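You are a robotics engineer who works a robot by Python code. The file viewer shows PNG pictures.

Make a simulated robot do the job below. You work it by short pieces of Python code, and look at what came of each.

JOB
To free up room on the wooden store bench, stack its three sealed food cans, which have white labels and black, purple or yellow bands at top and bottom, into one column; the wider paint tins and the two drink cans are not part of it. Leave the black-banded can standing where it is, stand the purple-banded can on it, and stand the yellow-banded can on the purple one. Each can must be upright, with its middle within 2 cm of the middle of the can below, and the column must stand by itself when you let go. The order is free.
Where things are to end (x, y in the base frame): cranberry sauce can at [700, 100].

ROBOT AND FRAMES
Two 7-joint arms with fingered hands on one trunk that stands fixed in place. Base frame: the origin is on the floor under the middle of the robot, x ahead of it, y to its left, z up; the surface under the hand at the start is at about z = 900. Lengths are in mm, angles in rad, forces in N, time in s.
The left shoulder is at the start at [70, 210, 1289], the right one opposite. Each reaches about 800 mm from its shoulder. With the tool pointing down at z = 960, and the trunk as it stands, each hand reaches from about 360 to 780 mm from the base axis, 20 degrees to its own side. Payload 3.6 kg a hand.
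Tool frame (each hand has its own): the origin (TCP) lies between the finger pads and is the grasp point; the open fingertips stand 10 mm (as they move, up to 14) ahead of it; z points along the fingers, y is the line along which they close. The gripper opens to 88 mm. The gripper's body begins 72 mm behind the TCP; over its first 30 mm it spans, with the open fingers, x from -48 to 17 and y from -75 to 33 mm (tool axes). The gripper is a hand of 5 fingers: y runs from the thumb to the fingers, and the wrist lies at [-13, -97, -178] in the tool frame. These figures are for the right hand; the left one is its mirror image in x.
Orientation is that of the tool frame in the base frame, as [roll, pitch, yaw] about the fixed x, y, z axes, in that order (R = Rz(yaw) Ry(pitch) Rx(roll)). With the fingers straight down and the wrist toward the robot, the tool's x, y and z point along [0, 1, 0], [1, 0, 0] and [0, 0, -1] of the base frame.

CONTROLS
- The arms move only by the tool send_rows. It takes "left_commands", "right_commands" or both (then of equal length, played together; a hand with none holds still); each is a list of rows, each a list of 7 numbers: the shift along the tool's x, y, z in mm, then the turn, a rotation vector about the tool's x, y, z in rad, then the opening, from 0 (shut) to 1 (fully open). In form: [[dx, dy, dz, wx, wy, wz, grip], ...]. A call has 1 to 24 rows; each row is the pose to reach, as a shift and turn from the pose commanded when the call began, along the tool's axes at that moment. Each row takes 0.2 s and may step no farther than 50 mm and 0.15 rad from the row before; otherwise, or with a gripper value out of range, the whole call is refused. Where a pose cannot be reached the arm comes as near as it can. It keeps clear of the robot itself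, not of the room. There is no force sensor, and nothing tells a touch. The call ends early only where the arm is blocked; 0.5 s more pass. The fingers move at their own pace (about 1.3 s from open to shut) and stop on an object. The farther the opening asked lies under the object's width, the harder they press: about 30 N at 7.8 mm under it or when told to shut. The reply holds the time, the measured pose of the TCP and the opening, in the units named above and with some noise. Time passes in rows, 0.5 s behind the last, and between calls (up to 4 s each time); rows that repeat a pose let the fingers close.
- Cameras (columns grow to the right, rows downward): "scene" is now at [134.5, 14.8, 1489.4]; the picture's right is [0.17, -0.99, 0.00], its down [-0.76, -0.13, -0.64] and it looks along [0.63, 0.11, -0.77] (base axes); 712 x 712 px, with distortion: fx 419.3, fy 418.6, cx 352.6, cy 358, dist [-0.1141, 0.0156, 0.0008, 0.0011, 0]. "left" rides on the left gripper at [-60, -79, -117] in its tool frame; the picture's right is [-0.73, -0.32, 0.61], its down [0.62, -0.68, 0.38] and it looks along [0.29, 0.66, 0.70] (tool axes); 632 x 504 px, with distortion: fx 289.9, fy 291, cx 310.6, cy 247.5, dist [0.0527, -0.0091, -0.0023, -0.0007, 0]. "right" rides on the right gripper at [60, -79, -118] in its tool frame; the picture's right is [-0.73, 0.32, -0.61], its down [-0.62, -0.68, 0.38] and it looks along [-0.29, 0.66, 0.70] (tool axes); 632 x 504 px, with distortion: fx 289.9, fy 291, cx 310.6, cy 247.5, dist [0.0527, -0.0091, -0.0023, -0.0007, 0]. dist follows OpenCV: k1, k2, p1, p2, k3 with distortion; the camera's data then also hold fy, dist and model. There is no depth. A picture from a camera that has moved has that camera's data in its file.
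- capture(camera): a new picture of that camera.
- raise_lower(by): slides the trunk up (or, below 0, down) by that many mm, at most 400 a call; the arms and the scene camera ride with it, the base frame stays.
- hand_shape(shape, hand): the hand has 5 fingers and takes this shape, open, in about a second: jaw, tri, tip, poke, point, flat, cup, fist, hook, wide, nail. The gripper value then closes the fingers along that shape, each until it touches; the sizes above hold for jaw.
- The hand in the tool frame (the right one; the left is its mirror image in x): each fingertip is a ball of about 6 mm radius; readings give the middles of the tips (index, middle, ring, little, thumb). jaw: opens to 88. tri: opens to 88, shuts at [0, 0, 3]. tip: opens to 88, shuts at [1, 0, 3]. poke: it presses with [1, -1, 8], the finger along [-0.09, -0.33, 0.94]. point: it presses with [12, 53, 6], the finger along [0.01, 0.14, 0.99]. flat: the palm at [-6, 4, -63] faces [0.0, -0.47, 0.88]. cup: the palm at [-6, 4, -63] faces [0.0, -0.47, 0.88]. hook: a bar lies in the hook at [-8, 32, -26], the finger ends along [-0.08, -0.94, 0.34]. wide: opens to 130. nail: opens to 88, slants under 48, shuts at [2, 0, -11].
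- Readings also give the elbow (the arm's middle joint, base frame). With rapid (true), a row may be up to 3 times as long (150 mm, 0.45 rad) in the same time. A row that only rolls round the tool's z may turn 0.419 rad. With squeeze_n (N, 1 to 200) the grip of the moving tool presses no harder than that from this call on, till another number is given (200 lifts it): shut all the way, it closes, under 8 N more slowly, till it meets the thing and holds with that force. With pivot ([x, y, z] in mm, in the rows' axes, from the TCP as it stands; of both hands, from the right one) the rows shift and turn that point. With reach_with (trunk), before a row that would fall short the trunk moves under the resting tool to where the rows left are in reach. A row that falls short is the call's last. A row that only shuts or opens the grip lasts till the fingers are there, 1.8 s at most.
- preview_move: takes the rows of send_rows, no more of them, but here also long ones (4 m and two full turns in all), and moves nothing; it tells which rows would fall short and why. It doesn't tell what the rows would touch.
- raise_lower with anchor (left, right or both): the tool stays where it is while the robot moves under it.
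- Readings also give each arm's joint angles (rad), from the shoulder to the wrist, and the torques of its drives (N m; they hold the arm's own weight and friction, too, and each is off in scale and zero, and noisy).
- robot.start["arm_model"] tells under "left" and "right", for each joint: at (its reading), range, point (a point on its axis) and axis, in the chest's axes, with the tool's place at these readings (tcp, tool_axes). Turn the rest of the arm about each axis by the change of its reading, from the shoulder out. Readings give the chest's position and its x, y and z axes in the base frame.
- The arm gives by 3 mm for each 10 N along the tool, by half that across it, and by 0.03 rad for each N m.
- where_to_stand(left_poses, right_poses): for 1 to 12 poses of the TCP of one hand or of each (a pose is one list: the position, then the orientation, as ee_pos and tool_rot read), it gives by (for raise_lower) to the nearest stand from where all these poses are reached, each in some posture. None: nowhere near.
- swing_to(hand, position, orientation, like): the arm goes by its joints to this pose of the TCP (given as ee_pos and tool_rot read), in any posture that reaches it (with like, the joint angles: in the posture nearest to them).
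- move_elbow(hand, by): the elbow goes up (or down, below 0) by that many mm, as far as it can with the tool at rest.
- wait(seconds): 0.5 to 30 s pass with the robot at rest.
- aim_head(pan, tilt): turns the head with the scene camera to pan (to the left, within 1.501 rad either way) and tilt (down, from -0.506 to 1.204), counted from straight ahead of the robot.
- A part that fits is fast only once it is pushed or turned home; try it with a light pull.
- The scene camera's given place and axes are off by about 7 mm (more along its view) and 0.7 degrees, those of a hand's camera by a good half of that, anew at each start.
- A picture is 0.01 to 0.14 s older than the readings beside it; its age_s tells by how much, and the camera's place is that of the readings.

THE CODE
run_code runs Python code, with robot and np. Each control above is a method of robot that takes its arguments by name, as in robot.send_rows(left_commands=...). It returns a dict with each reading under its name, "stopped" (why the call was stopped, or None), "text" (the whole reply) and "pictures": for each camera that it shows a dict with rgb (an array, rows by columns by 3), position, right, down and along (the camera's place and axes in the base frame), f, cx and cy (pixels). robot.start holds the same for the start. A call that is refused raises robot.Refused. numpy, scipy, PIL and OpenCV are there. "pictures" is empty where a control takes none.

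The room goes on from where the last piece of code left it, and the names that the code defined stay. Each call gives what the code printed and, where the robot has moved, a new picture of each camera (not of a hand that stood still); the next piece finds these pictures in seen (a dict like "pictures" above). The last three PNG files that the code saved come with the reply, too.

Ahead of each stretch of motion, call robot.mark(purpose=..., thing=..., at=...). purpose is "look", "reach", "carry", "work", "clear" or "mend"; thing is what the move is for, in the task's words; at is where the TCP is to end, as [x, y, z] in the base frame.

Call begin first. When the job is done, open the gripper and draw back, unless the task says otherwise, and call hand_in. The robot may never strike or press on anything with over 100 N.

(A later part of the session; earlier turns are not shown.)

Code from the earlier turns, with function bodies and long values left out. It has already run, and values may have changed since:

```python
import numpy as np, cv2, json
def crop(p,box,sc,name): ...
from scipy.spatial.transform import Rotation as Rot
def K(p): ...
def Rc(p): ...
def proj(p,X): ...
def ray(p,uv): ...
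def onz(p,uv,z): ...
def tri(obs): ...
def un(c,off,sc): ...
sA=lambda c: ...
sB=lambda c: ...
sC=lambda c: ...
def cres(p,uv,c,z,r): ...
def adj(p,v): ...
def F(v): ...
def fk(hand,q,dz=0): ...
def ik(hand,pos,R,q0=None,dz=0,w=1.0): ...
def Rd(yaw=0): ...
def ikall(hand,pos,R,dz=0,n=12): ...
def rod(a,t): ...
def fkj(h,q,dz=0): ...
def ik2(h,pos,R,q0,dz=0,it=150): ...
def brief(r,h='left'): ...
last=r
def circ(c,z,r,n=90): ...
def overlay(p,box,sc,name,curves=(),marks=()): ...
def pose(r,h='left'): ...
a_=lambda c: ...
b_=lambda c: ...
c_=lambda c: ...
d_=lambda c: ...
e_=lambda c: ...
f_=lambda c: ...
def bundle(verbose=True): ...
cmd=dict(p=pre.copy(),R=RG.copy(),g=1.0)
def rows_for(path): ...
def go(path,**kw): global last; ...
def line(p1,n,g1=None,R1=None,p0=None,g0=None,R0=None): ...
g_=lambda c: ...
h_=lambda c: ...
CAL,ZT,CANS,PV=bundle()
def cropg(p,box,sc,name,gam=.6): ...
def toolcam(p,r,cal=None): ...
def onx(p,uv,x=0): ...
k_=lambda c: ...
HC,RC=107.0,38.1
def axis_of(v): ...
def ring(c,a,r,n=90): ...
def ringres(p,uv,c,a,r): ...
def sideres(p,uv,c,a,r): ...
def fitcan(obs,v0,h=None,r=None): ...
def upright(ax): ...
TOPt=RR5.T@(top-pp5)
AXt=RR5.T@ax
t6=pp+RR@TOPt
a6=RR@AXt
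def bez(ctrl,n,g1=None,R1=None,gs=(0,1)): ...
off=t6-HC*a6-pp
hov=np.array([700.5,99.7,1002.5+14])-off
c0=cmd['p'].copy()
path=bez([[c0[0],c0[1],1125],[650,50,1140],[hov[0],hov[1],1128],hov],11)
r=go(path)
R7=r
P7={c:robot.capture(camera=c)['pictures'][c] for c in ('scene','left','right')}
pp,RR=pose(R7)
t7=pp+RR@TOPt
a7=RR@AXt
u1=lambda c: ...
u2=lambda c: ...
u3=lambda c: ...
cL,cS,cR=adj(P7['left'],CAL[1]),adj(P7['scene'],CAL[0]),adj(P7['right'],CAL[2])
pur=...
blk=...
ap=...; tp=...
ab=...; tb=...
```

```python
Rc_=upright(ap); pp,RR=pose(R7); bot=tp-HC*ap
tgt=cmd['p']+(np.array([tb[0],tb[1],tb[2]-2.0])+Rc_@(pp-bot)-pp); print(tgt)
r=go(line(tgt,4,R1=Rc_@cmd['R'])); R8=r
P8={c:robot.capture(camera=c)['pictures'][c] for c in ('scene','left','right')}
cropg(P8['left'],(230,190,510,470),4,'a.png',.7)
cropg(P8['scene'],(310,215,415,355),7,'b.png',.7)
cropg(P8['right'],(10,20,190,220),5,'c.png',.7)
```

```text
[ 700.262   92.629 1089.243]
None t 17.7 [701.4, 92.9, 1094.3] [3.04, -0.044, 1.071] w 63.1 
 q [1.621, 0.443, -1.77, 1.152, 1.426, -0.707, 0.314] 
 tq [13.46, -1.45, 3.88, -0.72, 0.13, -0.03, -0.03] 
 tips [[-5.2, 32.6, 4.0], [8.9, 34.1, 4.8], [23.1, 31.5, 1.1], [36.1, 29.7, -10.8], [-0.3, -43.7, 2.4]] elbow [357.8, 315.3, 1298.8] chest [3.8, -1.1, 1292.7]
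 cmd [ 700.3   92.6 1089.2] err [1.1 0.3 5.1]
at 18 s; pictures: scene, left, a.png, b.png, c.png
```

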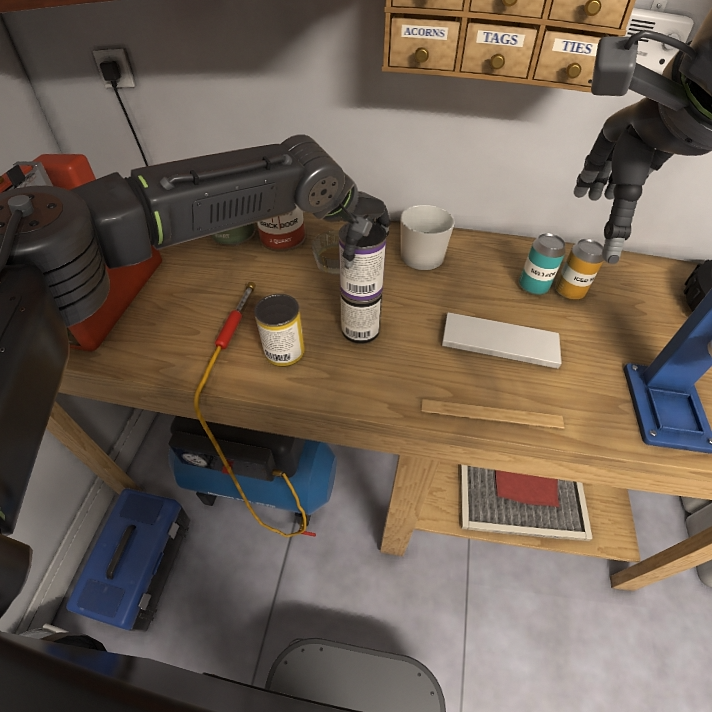

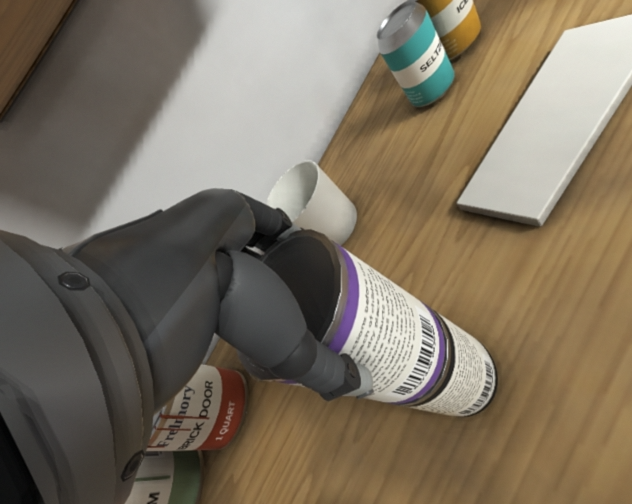

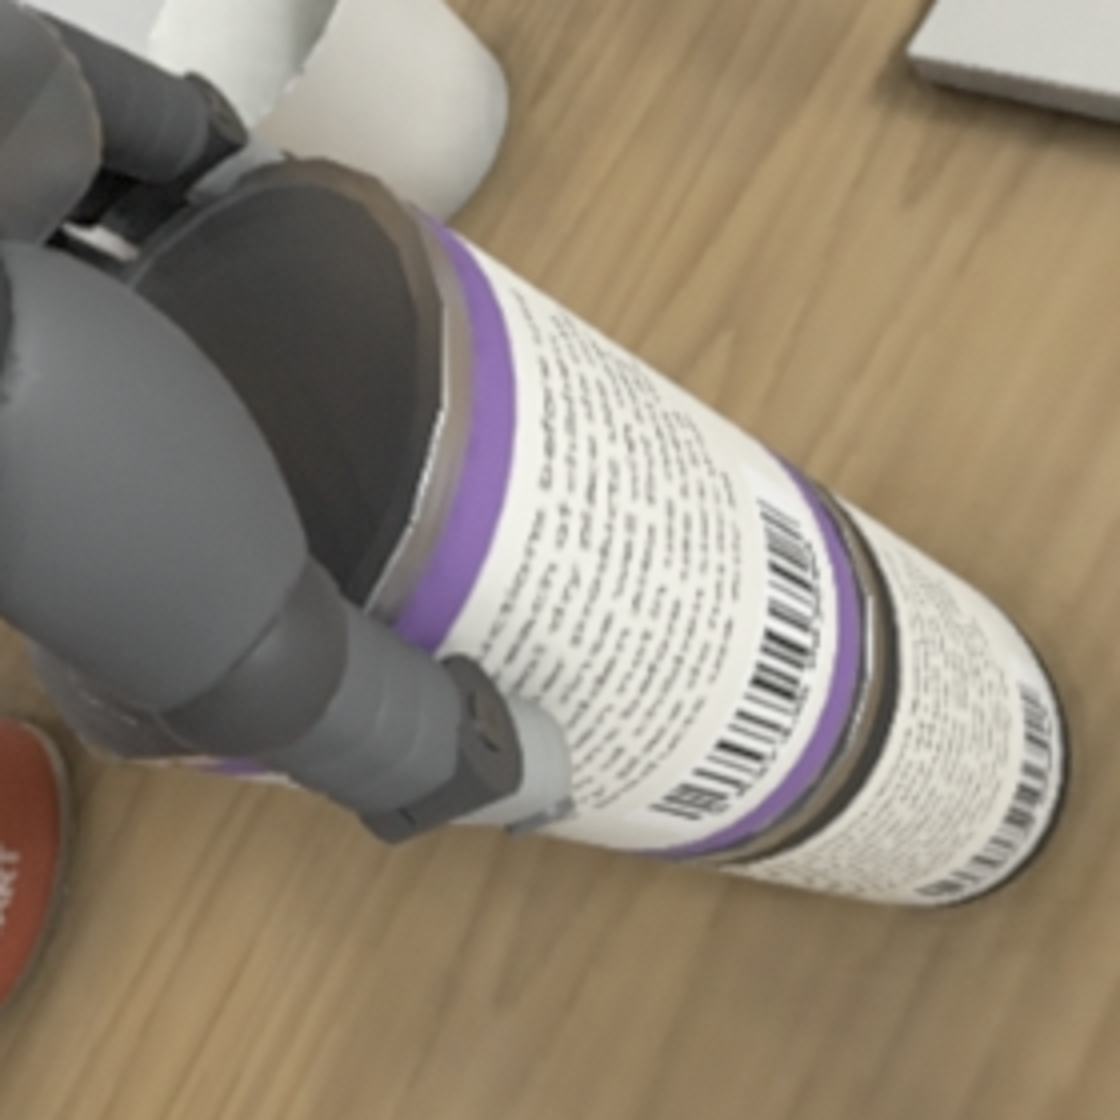

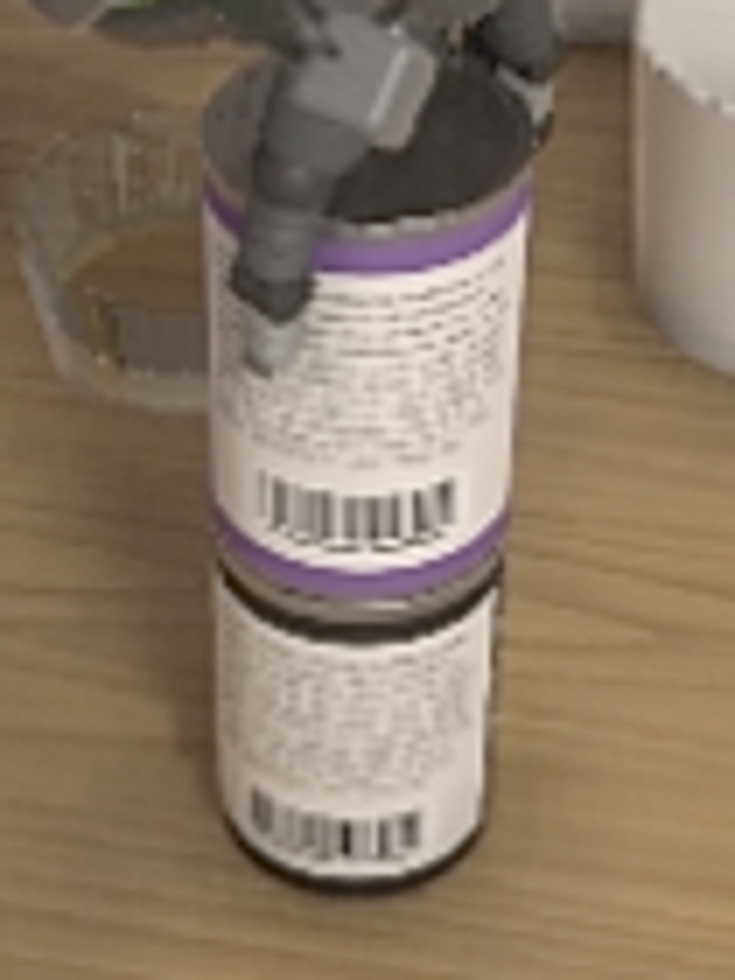

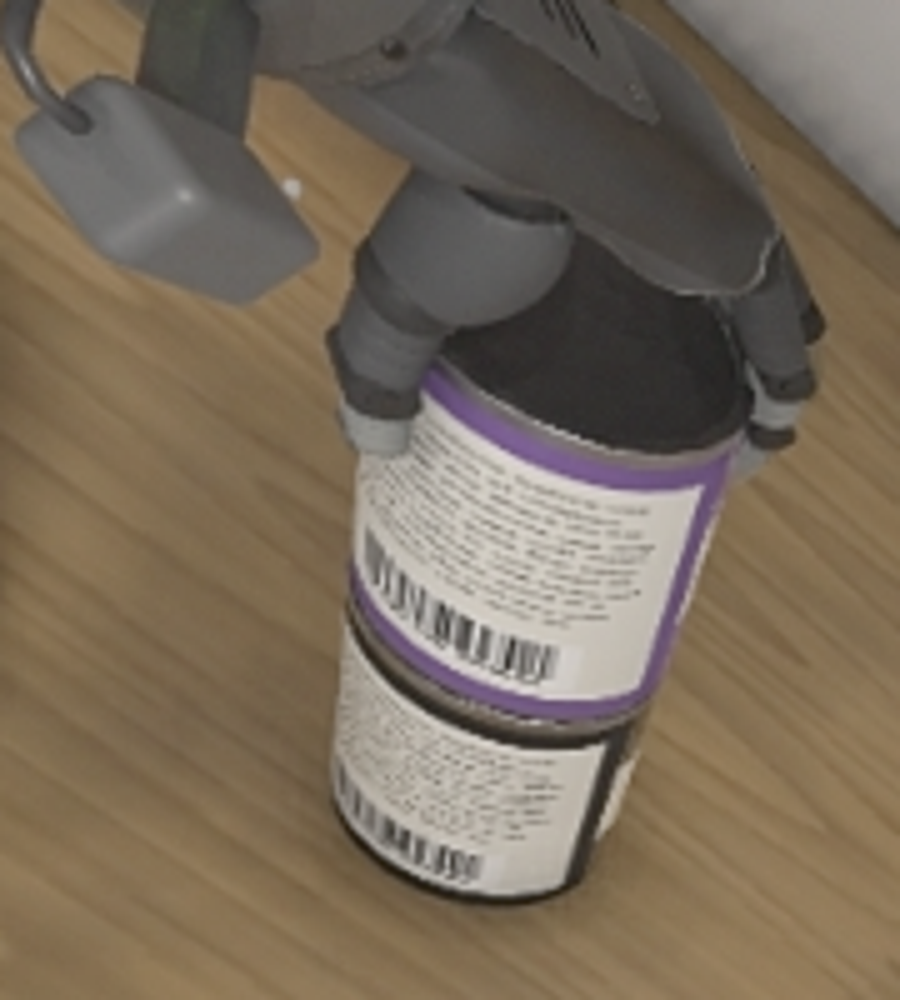

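```python
Rh=cmd['R'].copy()
c0=cmd['p']+[0.5,0,4]
robot.mark(purpose="clear",thing="purple-banded can",at=[700,93,1145])
r=go([(c0,Rh,0.0),(c0,Rh,1.0)])
```

```text
None t 19.5 [701.1, 92.7, 1093.2] [3.042, -0.046, 1.071] w 129.7 
 q [1.621, 0.442, -1.768, 1.152, 1.426, -0.712, 0.314] 
 tq [17.89, -0.39, 6.81, -1.6, -0.04, 0.49, -0.06] 
 tips [[-5.5, 70.0, -12.4], [8.9, 70.3, -11.4], [22.8, 70.6, -14.5], [37.9, 64.9, -30.8], [-0.2, -71.4, -13.1]] elbow [357.8, 315.3, 1298.8] chest [5.2, 0.6, 1291.0]
 cmd [ 700.8   92.6 1093.2] err [ 0.3  0.1 -0. ]
at 20 s; pictures: scene, left
```

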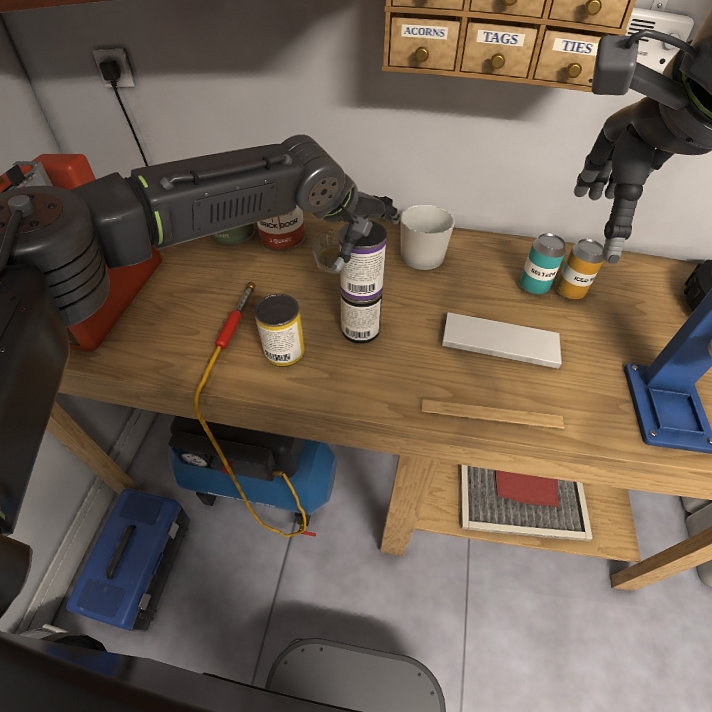

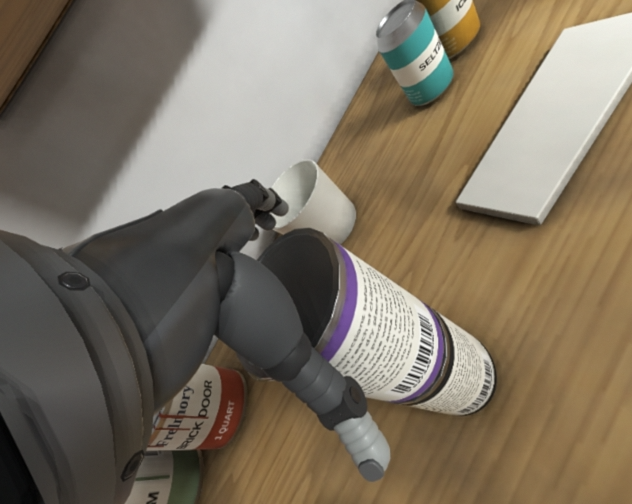

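```python
R9=last; tipsO=np.array(R9['left_fingertips'])
yx,yy,yh,yr=CANS['yellow']; ytop=np.array([yx,yy,ZT+yh+.5])
gy=ytop-Rh@np.array([6,-2.8,-19.]); print(gy)
prey=gy+[0,0,75]
c0=cmd['p'].copy()
path=bez([[c0[0],c0[1],1175],[680,130,1185],[prey[0],prey[1],1175],prey],12)
def clear(X,ztop,c=(700,99.5)):
    dr=np.hypot(X[:,0]-c[0],X[:,1]-c[1])-38.5; dz=X[:,2]-ztop
    return np.where((dr>0)&(dz>0),np.hypot(dr,dz),np.maximum(dr,dz))
mn=[]
for p,R,g in path: mn.append((clear(tipsO@R.T+p,1113)-8).min()); print(p.round(),round(mn[-1]))
pv=robot.preview_move(left_commands=rows_for(path+[(gy,Rh,1)])); print(pv['text'])
if min(mn)>12 and 'every row is in reach' in pv['text']:
    robot.mark(purpose="reach",thing="yellow-banded can",at=gy.round().tolist())
    r=go(path); R10=r
```

```text
[621.25  222.543 983.953]
[ 701.   93. 1104.] 22
[ 700.   95. 1120.] 27
[ 696.  101. 1141.] 43
[ 687.  116. 1159.] 58
[ 673.  140. 1167.] 64
[ 657.  165. 1162.] 61
[ 643.  187. 1149.] 48
[ 633.  204. 1129.] 38
[ 626.  215. 1107.] 35
[ 623.  220. 1086.] 39
[ 621.  222. 1069.] 41
[ 621.  223. 1059.] 41
every row is in reach
left fingertips at the last pose, as now bent (base frame): [[678.0, 185.0, 1003.0], [686.0, 197.0, 1002.0], [692.0, 209.0, 1006.0], [692.0, 225.0, 1023.0], [558.0, 257.0, 990.0]]
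None t 22.8 [621.3, 223.8, 1059.3] [3.042, -0.046, 1.071] w 130.0 
 q [1.62, 0.915, -1.834, 1.593, 1.339, -0.625, 0.305] 
 tq [14.5, -1.1, 7.9, -1.23, -0.1, 0.51, 0.0] 
 tips [[-5.1, 70.2, -13.2], [8.9, 70.3, -11.4], [22.8, 70.6, -14.5], [37.9, 64.9, -30.8], [-0.2, -71.4, -13.1]] elbow [280.9, 437.3, 1296.1] chest [4.2, 0.6, 1290.3]
 cmd [ 621.3  222.5 1059. ] err [0.  1.3 0.3]
at 23 s; pictures: scene, left
```

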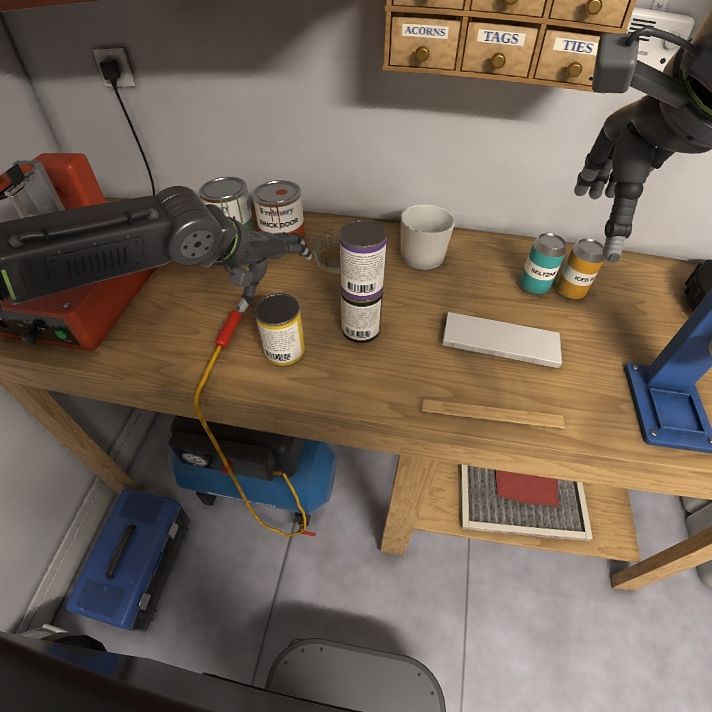

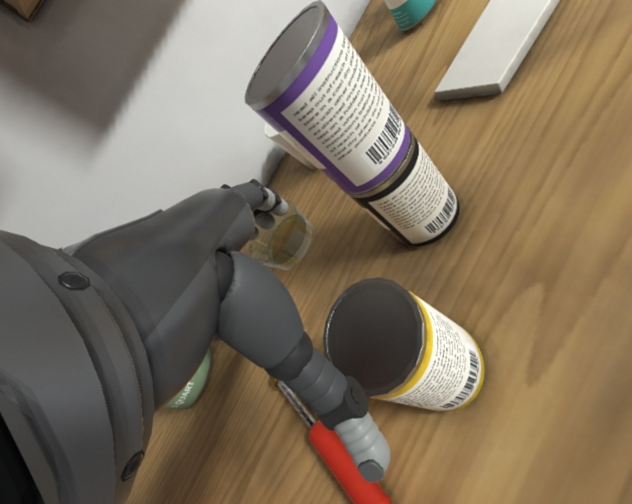

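```python
P10=dict(seen); cL=adj(P10['left'],CAL[1]); Z=np.array([0,0,1.])
overlay(cL,(315,265,500,425),6,'a.png',[ring(ytop,Z,RC),ring(ytop-HC*Z,Z,RC-.5)])
ptop=np.array([700,99.5,1113.])
overlay(cL,(235,0,475,255),4,'b.png',[ring(ptop,Z,RC),ring(ptop-HC*Z,Z,RC-.5),ring(np.array([700,99.5,896]),Z,RC-.5)])
```

```text
at 23 s; pictures: a.png, b.png
```

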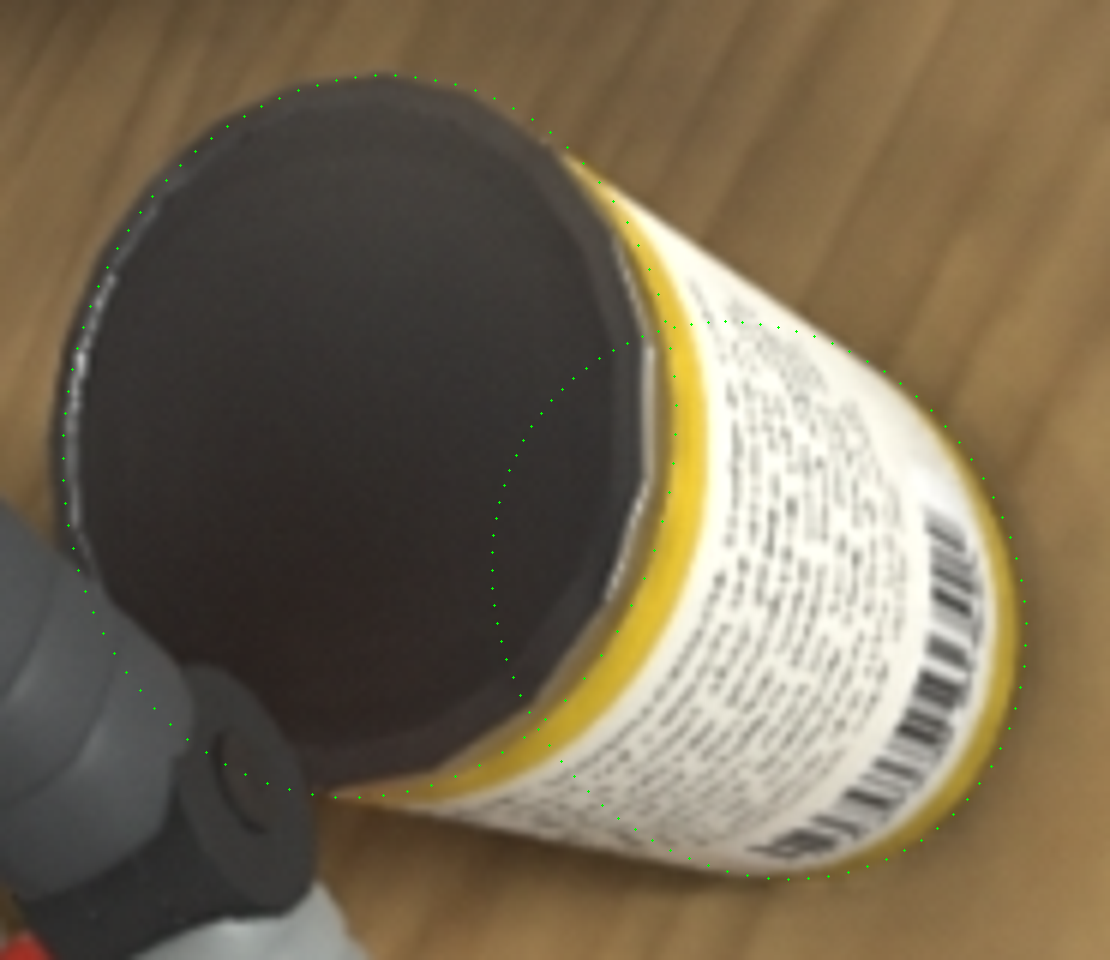

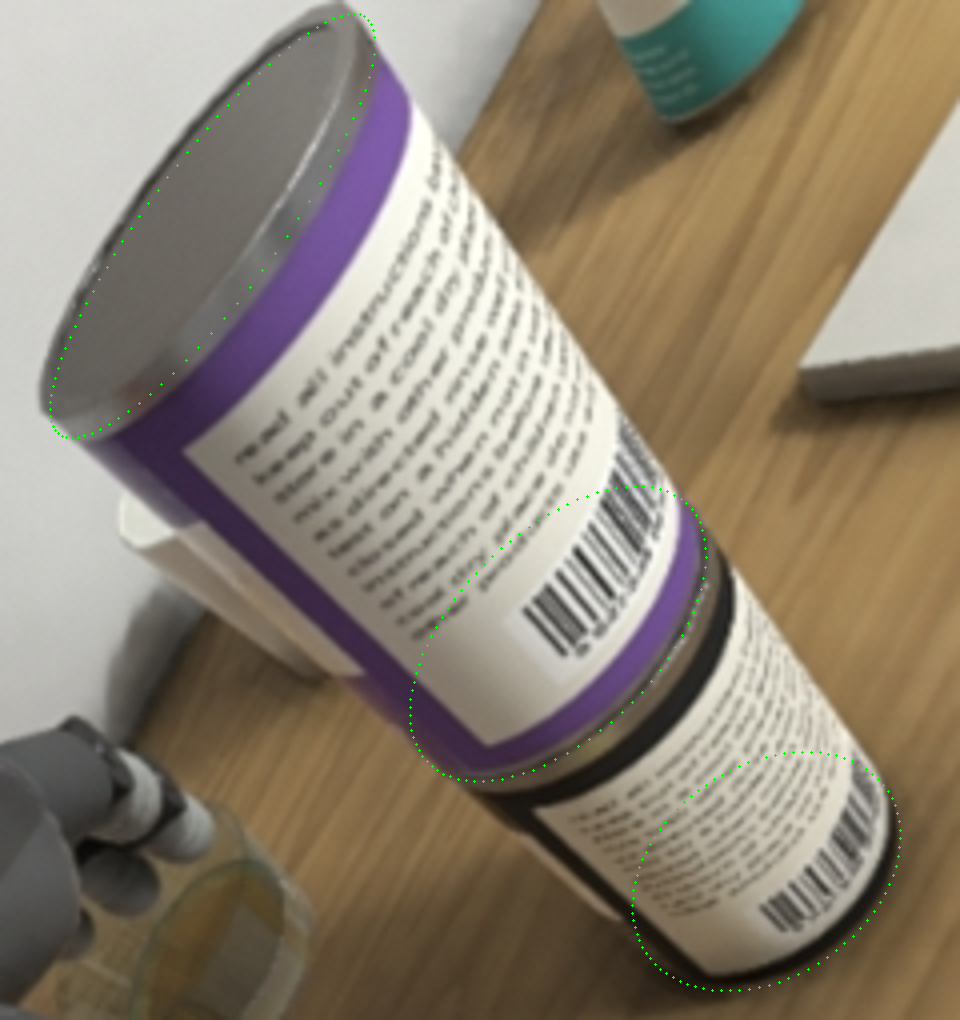

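```python
gy2=gy+[1,-.5,.5]
r=go(line(gy2,4,g1=0.88)+[(gy2,Rh,0.88),(gy2,Rh,0.0)],squeeze_n=30); R11=r
```

```text
None t 26.8 [623.7, 220.6, 986.2] [3.04, -0.046, 1.071] w 72.3 
 q [1.487, 0.852, -1.88, 1.501, 1.222, -0.478, 0.372] 
 tq [13.43, 0.38, 5.9, -0.86, -0.08, 0.26, 0.01] 
 tips [[-4.6, 28.7, 2.3], [8.9, 31.0, 4.0], [22.9, 28.5, -0.1], [35.4, 28.6, -9.6], [-0.9, -54.4, -1.1]] elbow [290.7, 423.2, 1264.1] chest [4.1, 0.4, 1289.9]
 cmd [622.3 222.  984.5] err [ 1.4 -1.4  1.7]
at 27 s; pictures: scene, left
```

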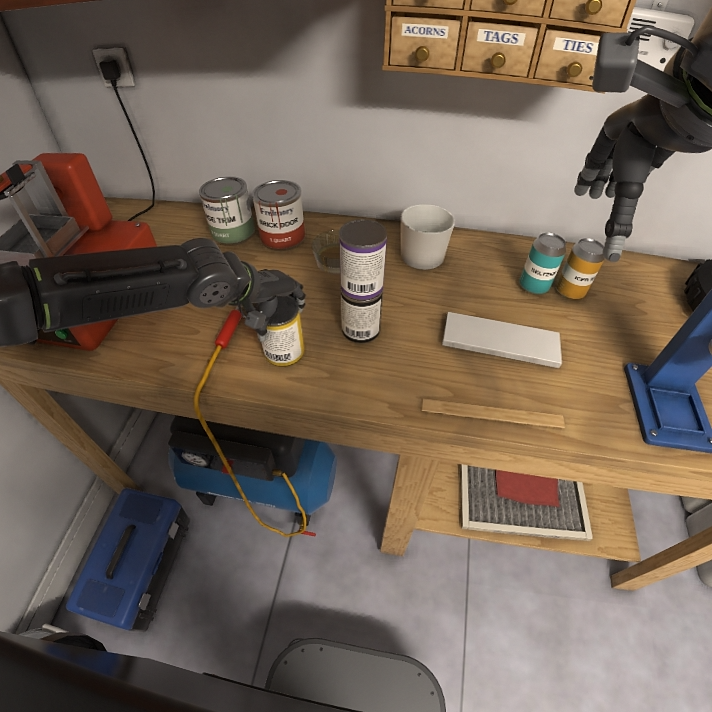

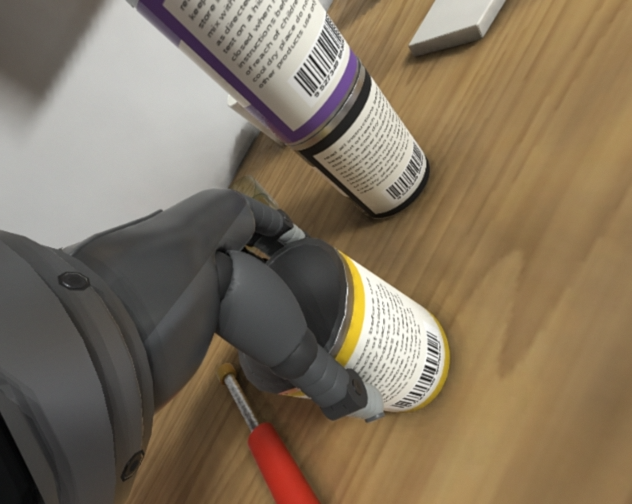

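```python
P11=dict(seen)
robot.mark(purpose="carry",thing="yellow-banded can",at=[704,91,1206])
r=go(line(cmd['p']+[0,0,25],4)); R12=r
P12={c:robot.capture(camera=c)['pictures'][c] for c in ('scene','left')}
cropg(P11['left'],(220,190,470,440),4,'a.png',.7)
cropg(P12['left'],(220,190,470,440),4,'b.png',.7)
cropg(P12['scene'],(225,255,335,375),8,'c.png',.7)
```

```text
None t 28.1 [623.9, 221.2, 1009.6] [3.041, -0.043, 1.072] w 57.4 
 q [1.527, 0.876, -1.861, 1.534, 1.26, -0.527, 0.347] 
 tq [17.92, -0.55, 9.83, -0.9, -0.04, 0.78, -0.05] 
 tips [[-6.2, 28.5, 3.0], [11.0, 31.0, 4.9], [24.3, 29.2, 0.9], [36.6, 22.4, -10.7], [-2.1, -48.0, 0.7]] elbow [284.2, 428.7, 1273.6] chest [4.8, 0.5, 1290.6]
 cmd [ 622.3  222.  1009.5] err [ 1.6 -0.8  0.1]
at 28 s; pictures: scene, left, a.png, b.png, c.png
```

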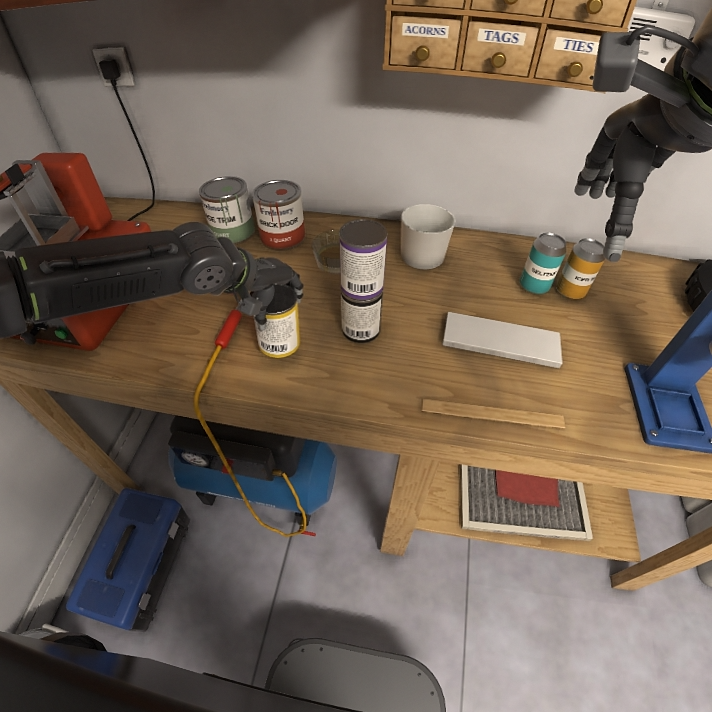

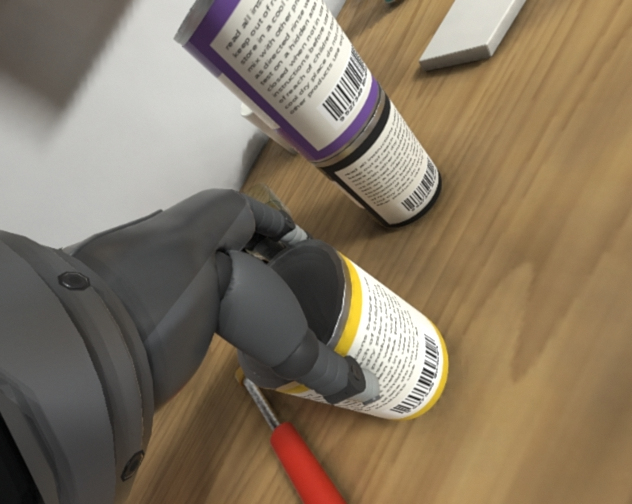

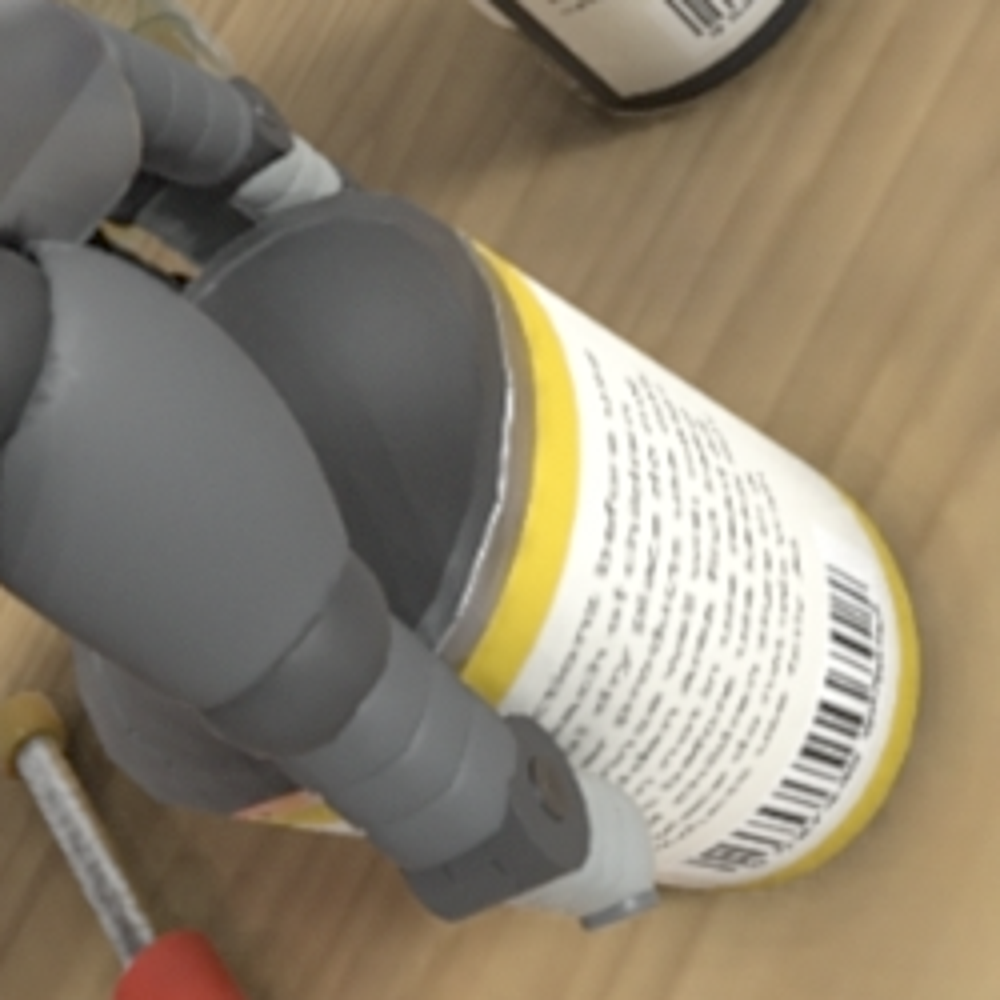

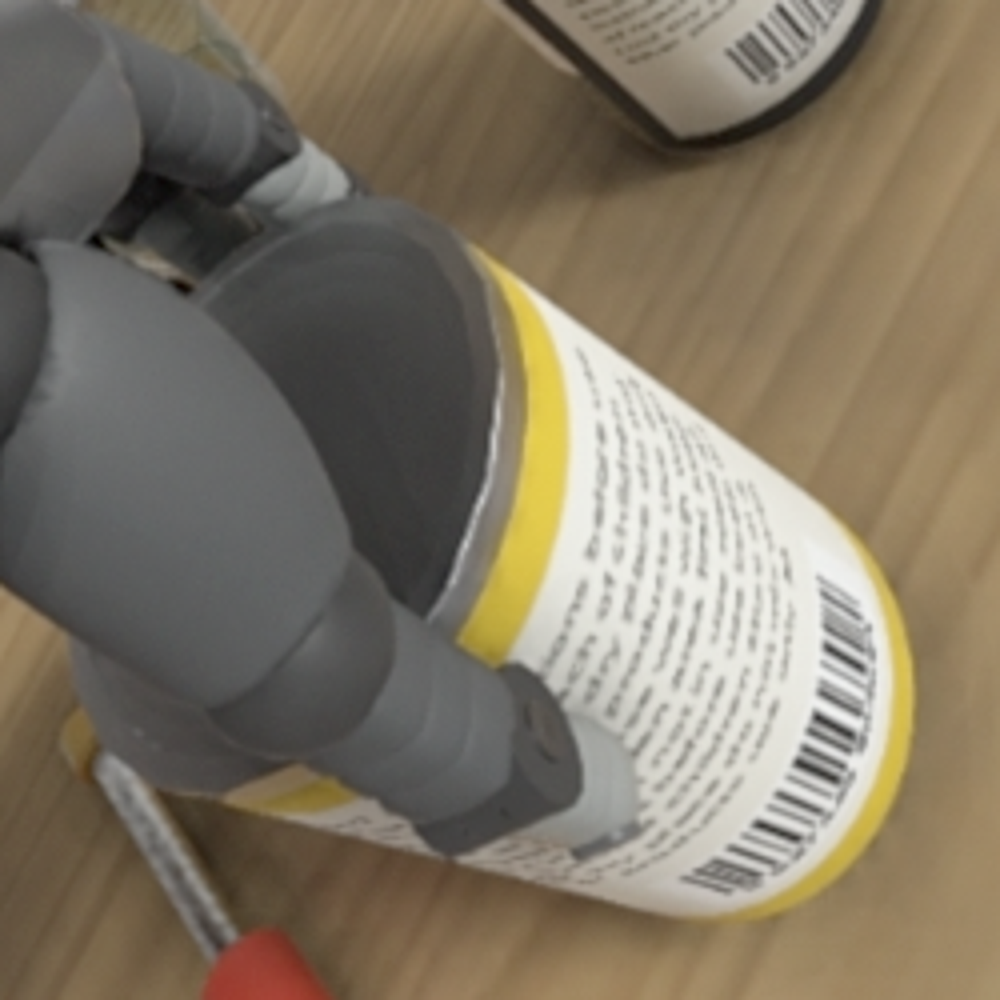

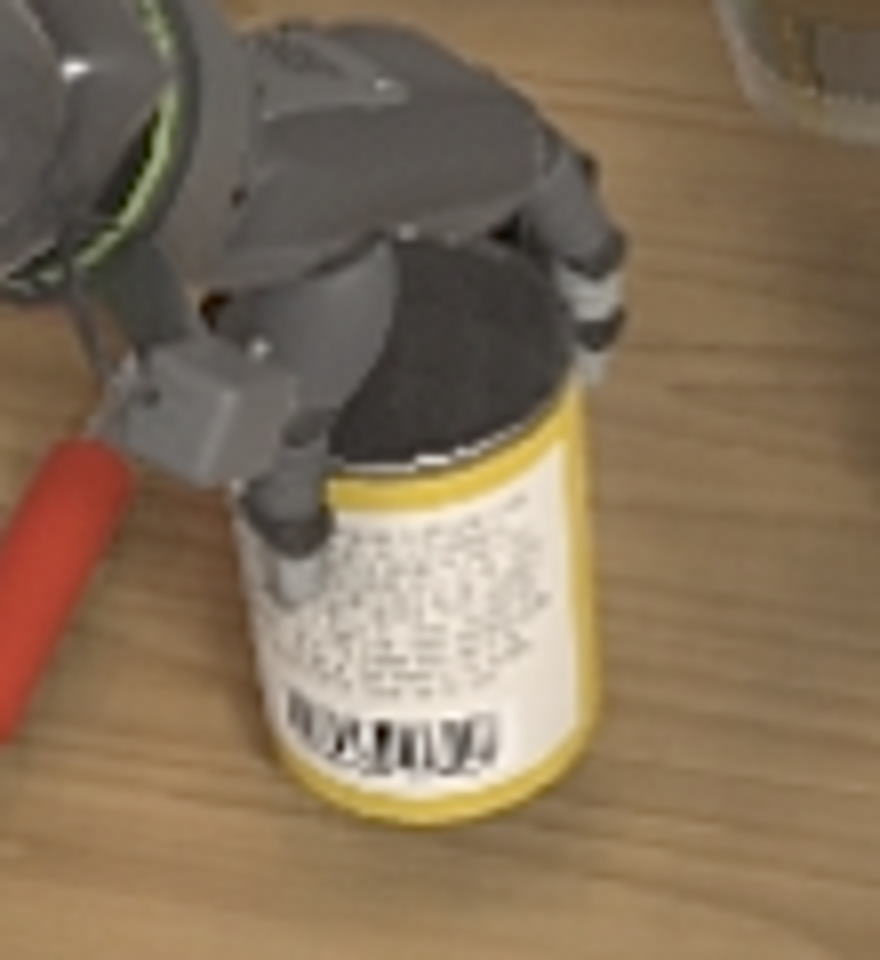

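```python
u1=lambda c:un(c,(220,190),4);u2=lambda c:un(c,(225,255),8)
cL,cS=adj(P12['left'],CAL[1]),adj(P12['scene'],CAL[0])
yel=[(cL,dict(top=u1([(192,293),(255,240),(320,208),(378,196),(435,215),(482,270),(510,345),(515,440),(495,535),(462,610),(72,670),(100,740),(150,782),(205,797)]),bot=u1([(865,550),(900,620),(915,700),(902,790),(862,865),(800,908),(730,924)]),side=u1([(520,278),(660,387),(810,500),(300,820),(560,888),(640,910)]))),
(cS,dict(top=u2([(440,240),(505,246),(555,280),(577,335),(562,395),(505,445),(425,472),(350,475)]),bot=u2([(285,760),(335,808),(410,828),(490,817),(560,780),(598,720)]),side=u2([(240,540),(262,690),(584,420),(593,550),(601,670)])))]
for o in ([yel[0]],[yel[1]],yel): ty,ay=fitcan(o,[620,229,1026,.001,.001])
pp,RR=pose(R12); TOPy=RR.T@(ty-pp); AXy=RR.T@ay; print(TOPy,AXy)
T=np.array(R12['left_fingertips'])@RR.T+pp
for t in T: d=t-ty; print('below top',(-d@ay).round(1),'radial',np.linalg.norm(d-(d@ay)*ay).round(1))
Ry=upright(ay)@cmd['R']; offy=upright(ay)@(ty-HC*ay-pp); print(offy)
# purple sat with its label's lower edge at z=1006; yellow's should sit 110 higher
hov=np.array([700.2,99.3,1116+13])-offy; print(hov)
c0=cmd['p'].copy()
path=bez([[c0[0]-3,c0[1]+5,1200],[c0[0],c0[1],1275],[hov[0]-15,hov[1]+25,1265],hov],16,R1=Ry)
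for p,_,_ in path: b=p+offy; print(p.round(),'bottom z',b[2].round(),'dist',np.hypot(b[0]-700,b[1]-99.5).round(),'tipclear',(clear(np.array(R12['left_fingertips'])@Ry.T+p,1115)-8).min().round())
print(robot.preview_move(left_commands=rows_for(path+[(hov-[0,0,17],Ry,0),(hov+[0,0,40],Ry,0)]))['text'])
```

```text
top [ 622.2  232.8 1025.9] bottom [618.5 238.3 919.1] axis [ 0.034 -0.052  0.998] tilt deg 3.5 rms 0.9
top [ 623.6  233.  1021.3] bottom [619.3 237.2 914.4] axis [ 0.04  -0.039  0.998] tilt deg 3.2 rms 0.28
top [ 622.3  232.8 1025.6] bottom [618.6 238.2 918.8] axis [ 0.035 -0.05   0.998] tilt deg 3.5 rms 0.98
[ 10.099  -5.394 -16.195] [ 0.016  0.154 -0.988]
below top 14.0 radial 39.8
below top 15.2 radial 39.2
below top 11.3 radial 39.5
below top 0.7 radial 38.8
below top 23.5 radial 41.2
[ -2.178  12.399 -91.675]
[ 702.378   86.901 1220.675]
[ 622.  222. 1019.] bottom z 927.0 dist 157.0 tipclear 71.0
[ 622.  223. 1034.] bottom z 942.0 dist 158.0 tipclear 72.0
[ 622.  223. 1053.] bottom z 962.0 dist 158.0 tipclear 72.0
[ 622.  223. 1077.] bottom z 985.0 dist 158.0 tipclear 72.0
[ 622.  223. 1103.] bottom z 1011.0 dist 158.0 tipclear 72.0
[ 623.  221. 1131.] bottom z 1039.0 dist 156.0 tipclear 72.0
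[ 625.  218. 1161.] bottom z 1069.0 dist 152.0 tipclear 80.0
[ 628.  212. 1190.] bottom z 1098.0 dist 145.0 tipclear 94.0
[ 635.  200. 1217.] bottom z 1126.0 dist 132.0 tipclear 109.0
[ 646.  182. 1238.] bottom z 1147.0 dist 110.0 tipclear 121.0
[ 659.  159. 1248.] bottom z 1157.0 dist 84.0 tipclear 127.0
[ 673.  137. 1250.] bottom z 1158.0 dist 58.0 tipclear 127.0
[ 684.  118. 1245.] bottom z 1153.0 dist 36.0 tipclear 118.0
[ 693.  102. 1237.] bottom z 1145.0 dist 18.0 tipclear 107.0
[ 699.   92. 1228.] bottom z 1136.0 dist 6.0 tipclear 97.0
[ 702.   87. 1221.] bottom z 1129.0 dist 0.0 tipclear 89.0
every row is in reach
left fingertips at the last pose, as now bent (base frame): [[724.0, 68.0, 1261.0], [735.0, 82.0, 1261.0], [739.0, 94.0, 1264.0], [738.0, 109.0, 1275.0], [660.0, 108.0, 1252.0]]
at 28 s; pictures: scene
```

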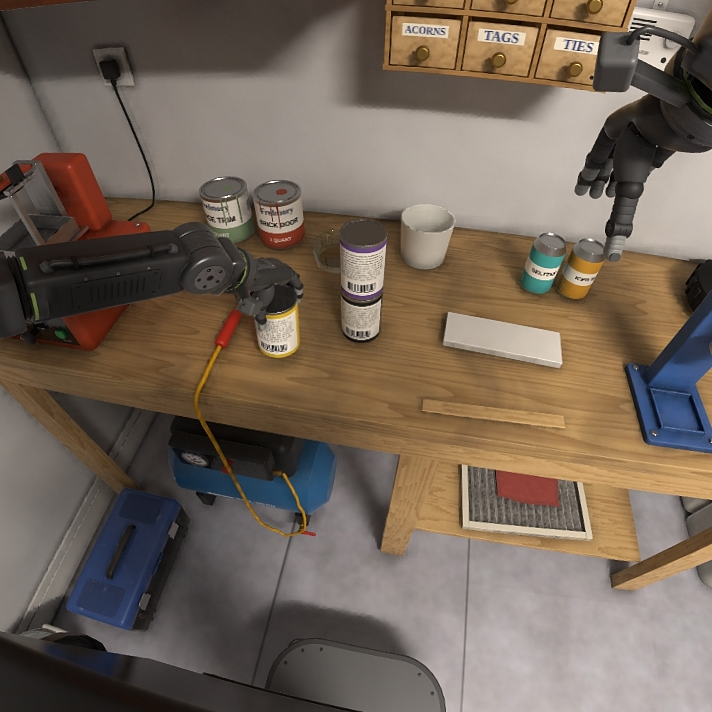

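```python
robot.mark(purpose="carry",thing="yellow-banded can",at=(hov-[0,0,13]).round().tolist())
r=go(path); R13=r
P13={c:robot.capture(camera=c)['pictures'][c] for c in ('scene','left','right')}
pp,RR=pose(R13); print(pp+RR@TOPy,RR@AXy)
cropg(P13['left'],(230,200,530,480),4,'a.png',.7)
cropg(P13['scene'],(310,135,420,355),5,'b.png',.7)
cropg(P13['right'],(40,0,220,210),5,'c.png',.7)
```

```text
None t 32.5 [704.4, 87.4, 1219.1] [2.99, -0.017, 1.071] w 58.0 
 q [1.805, 0.445, -1.693, 1.131, 1.581, -0.86, 0.237] 
 tq [21.43, -0.2, 8.69, -1.58, -0.24, 0.95, 0.01] 
 tips [[-6.7, 27.6, 4.7], [8.8, 31.0, 4.8], [23.0, 28.7, 0.7], [35.2, 26.1, -10.7], [-2.1, -48.0, 0.7]] elbow [351.1, 318.0, 1356.7] chest [5.9, -0.5, 1291.0]
 cmd [ 702.4   86.9 1220.7] err [ 2.   0.5 -1.6]
[ 702.289   99.763 1234.464] [ 0.002 -0.003  1.   ]
at 32 s; pictures: scene, left, a.png, b.png, c.png
```

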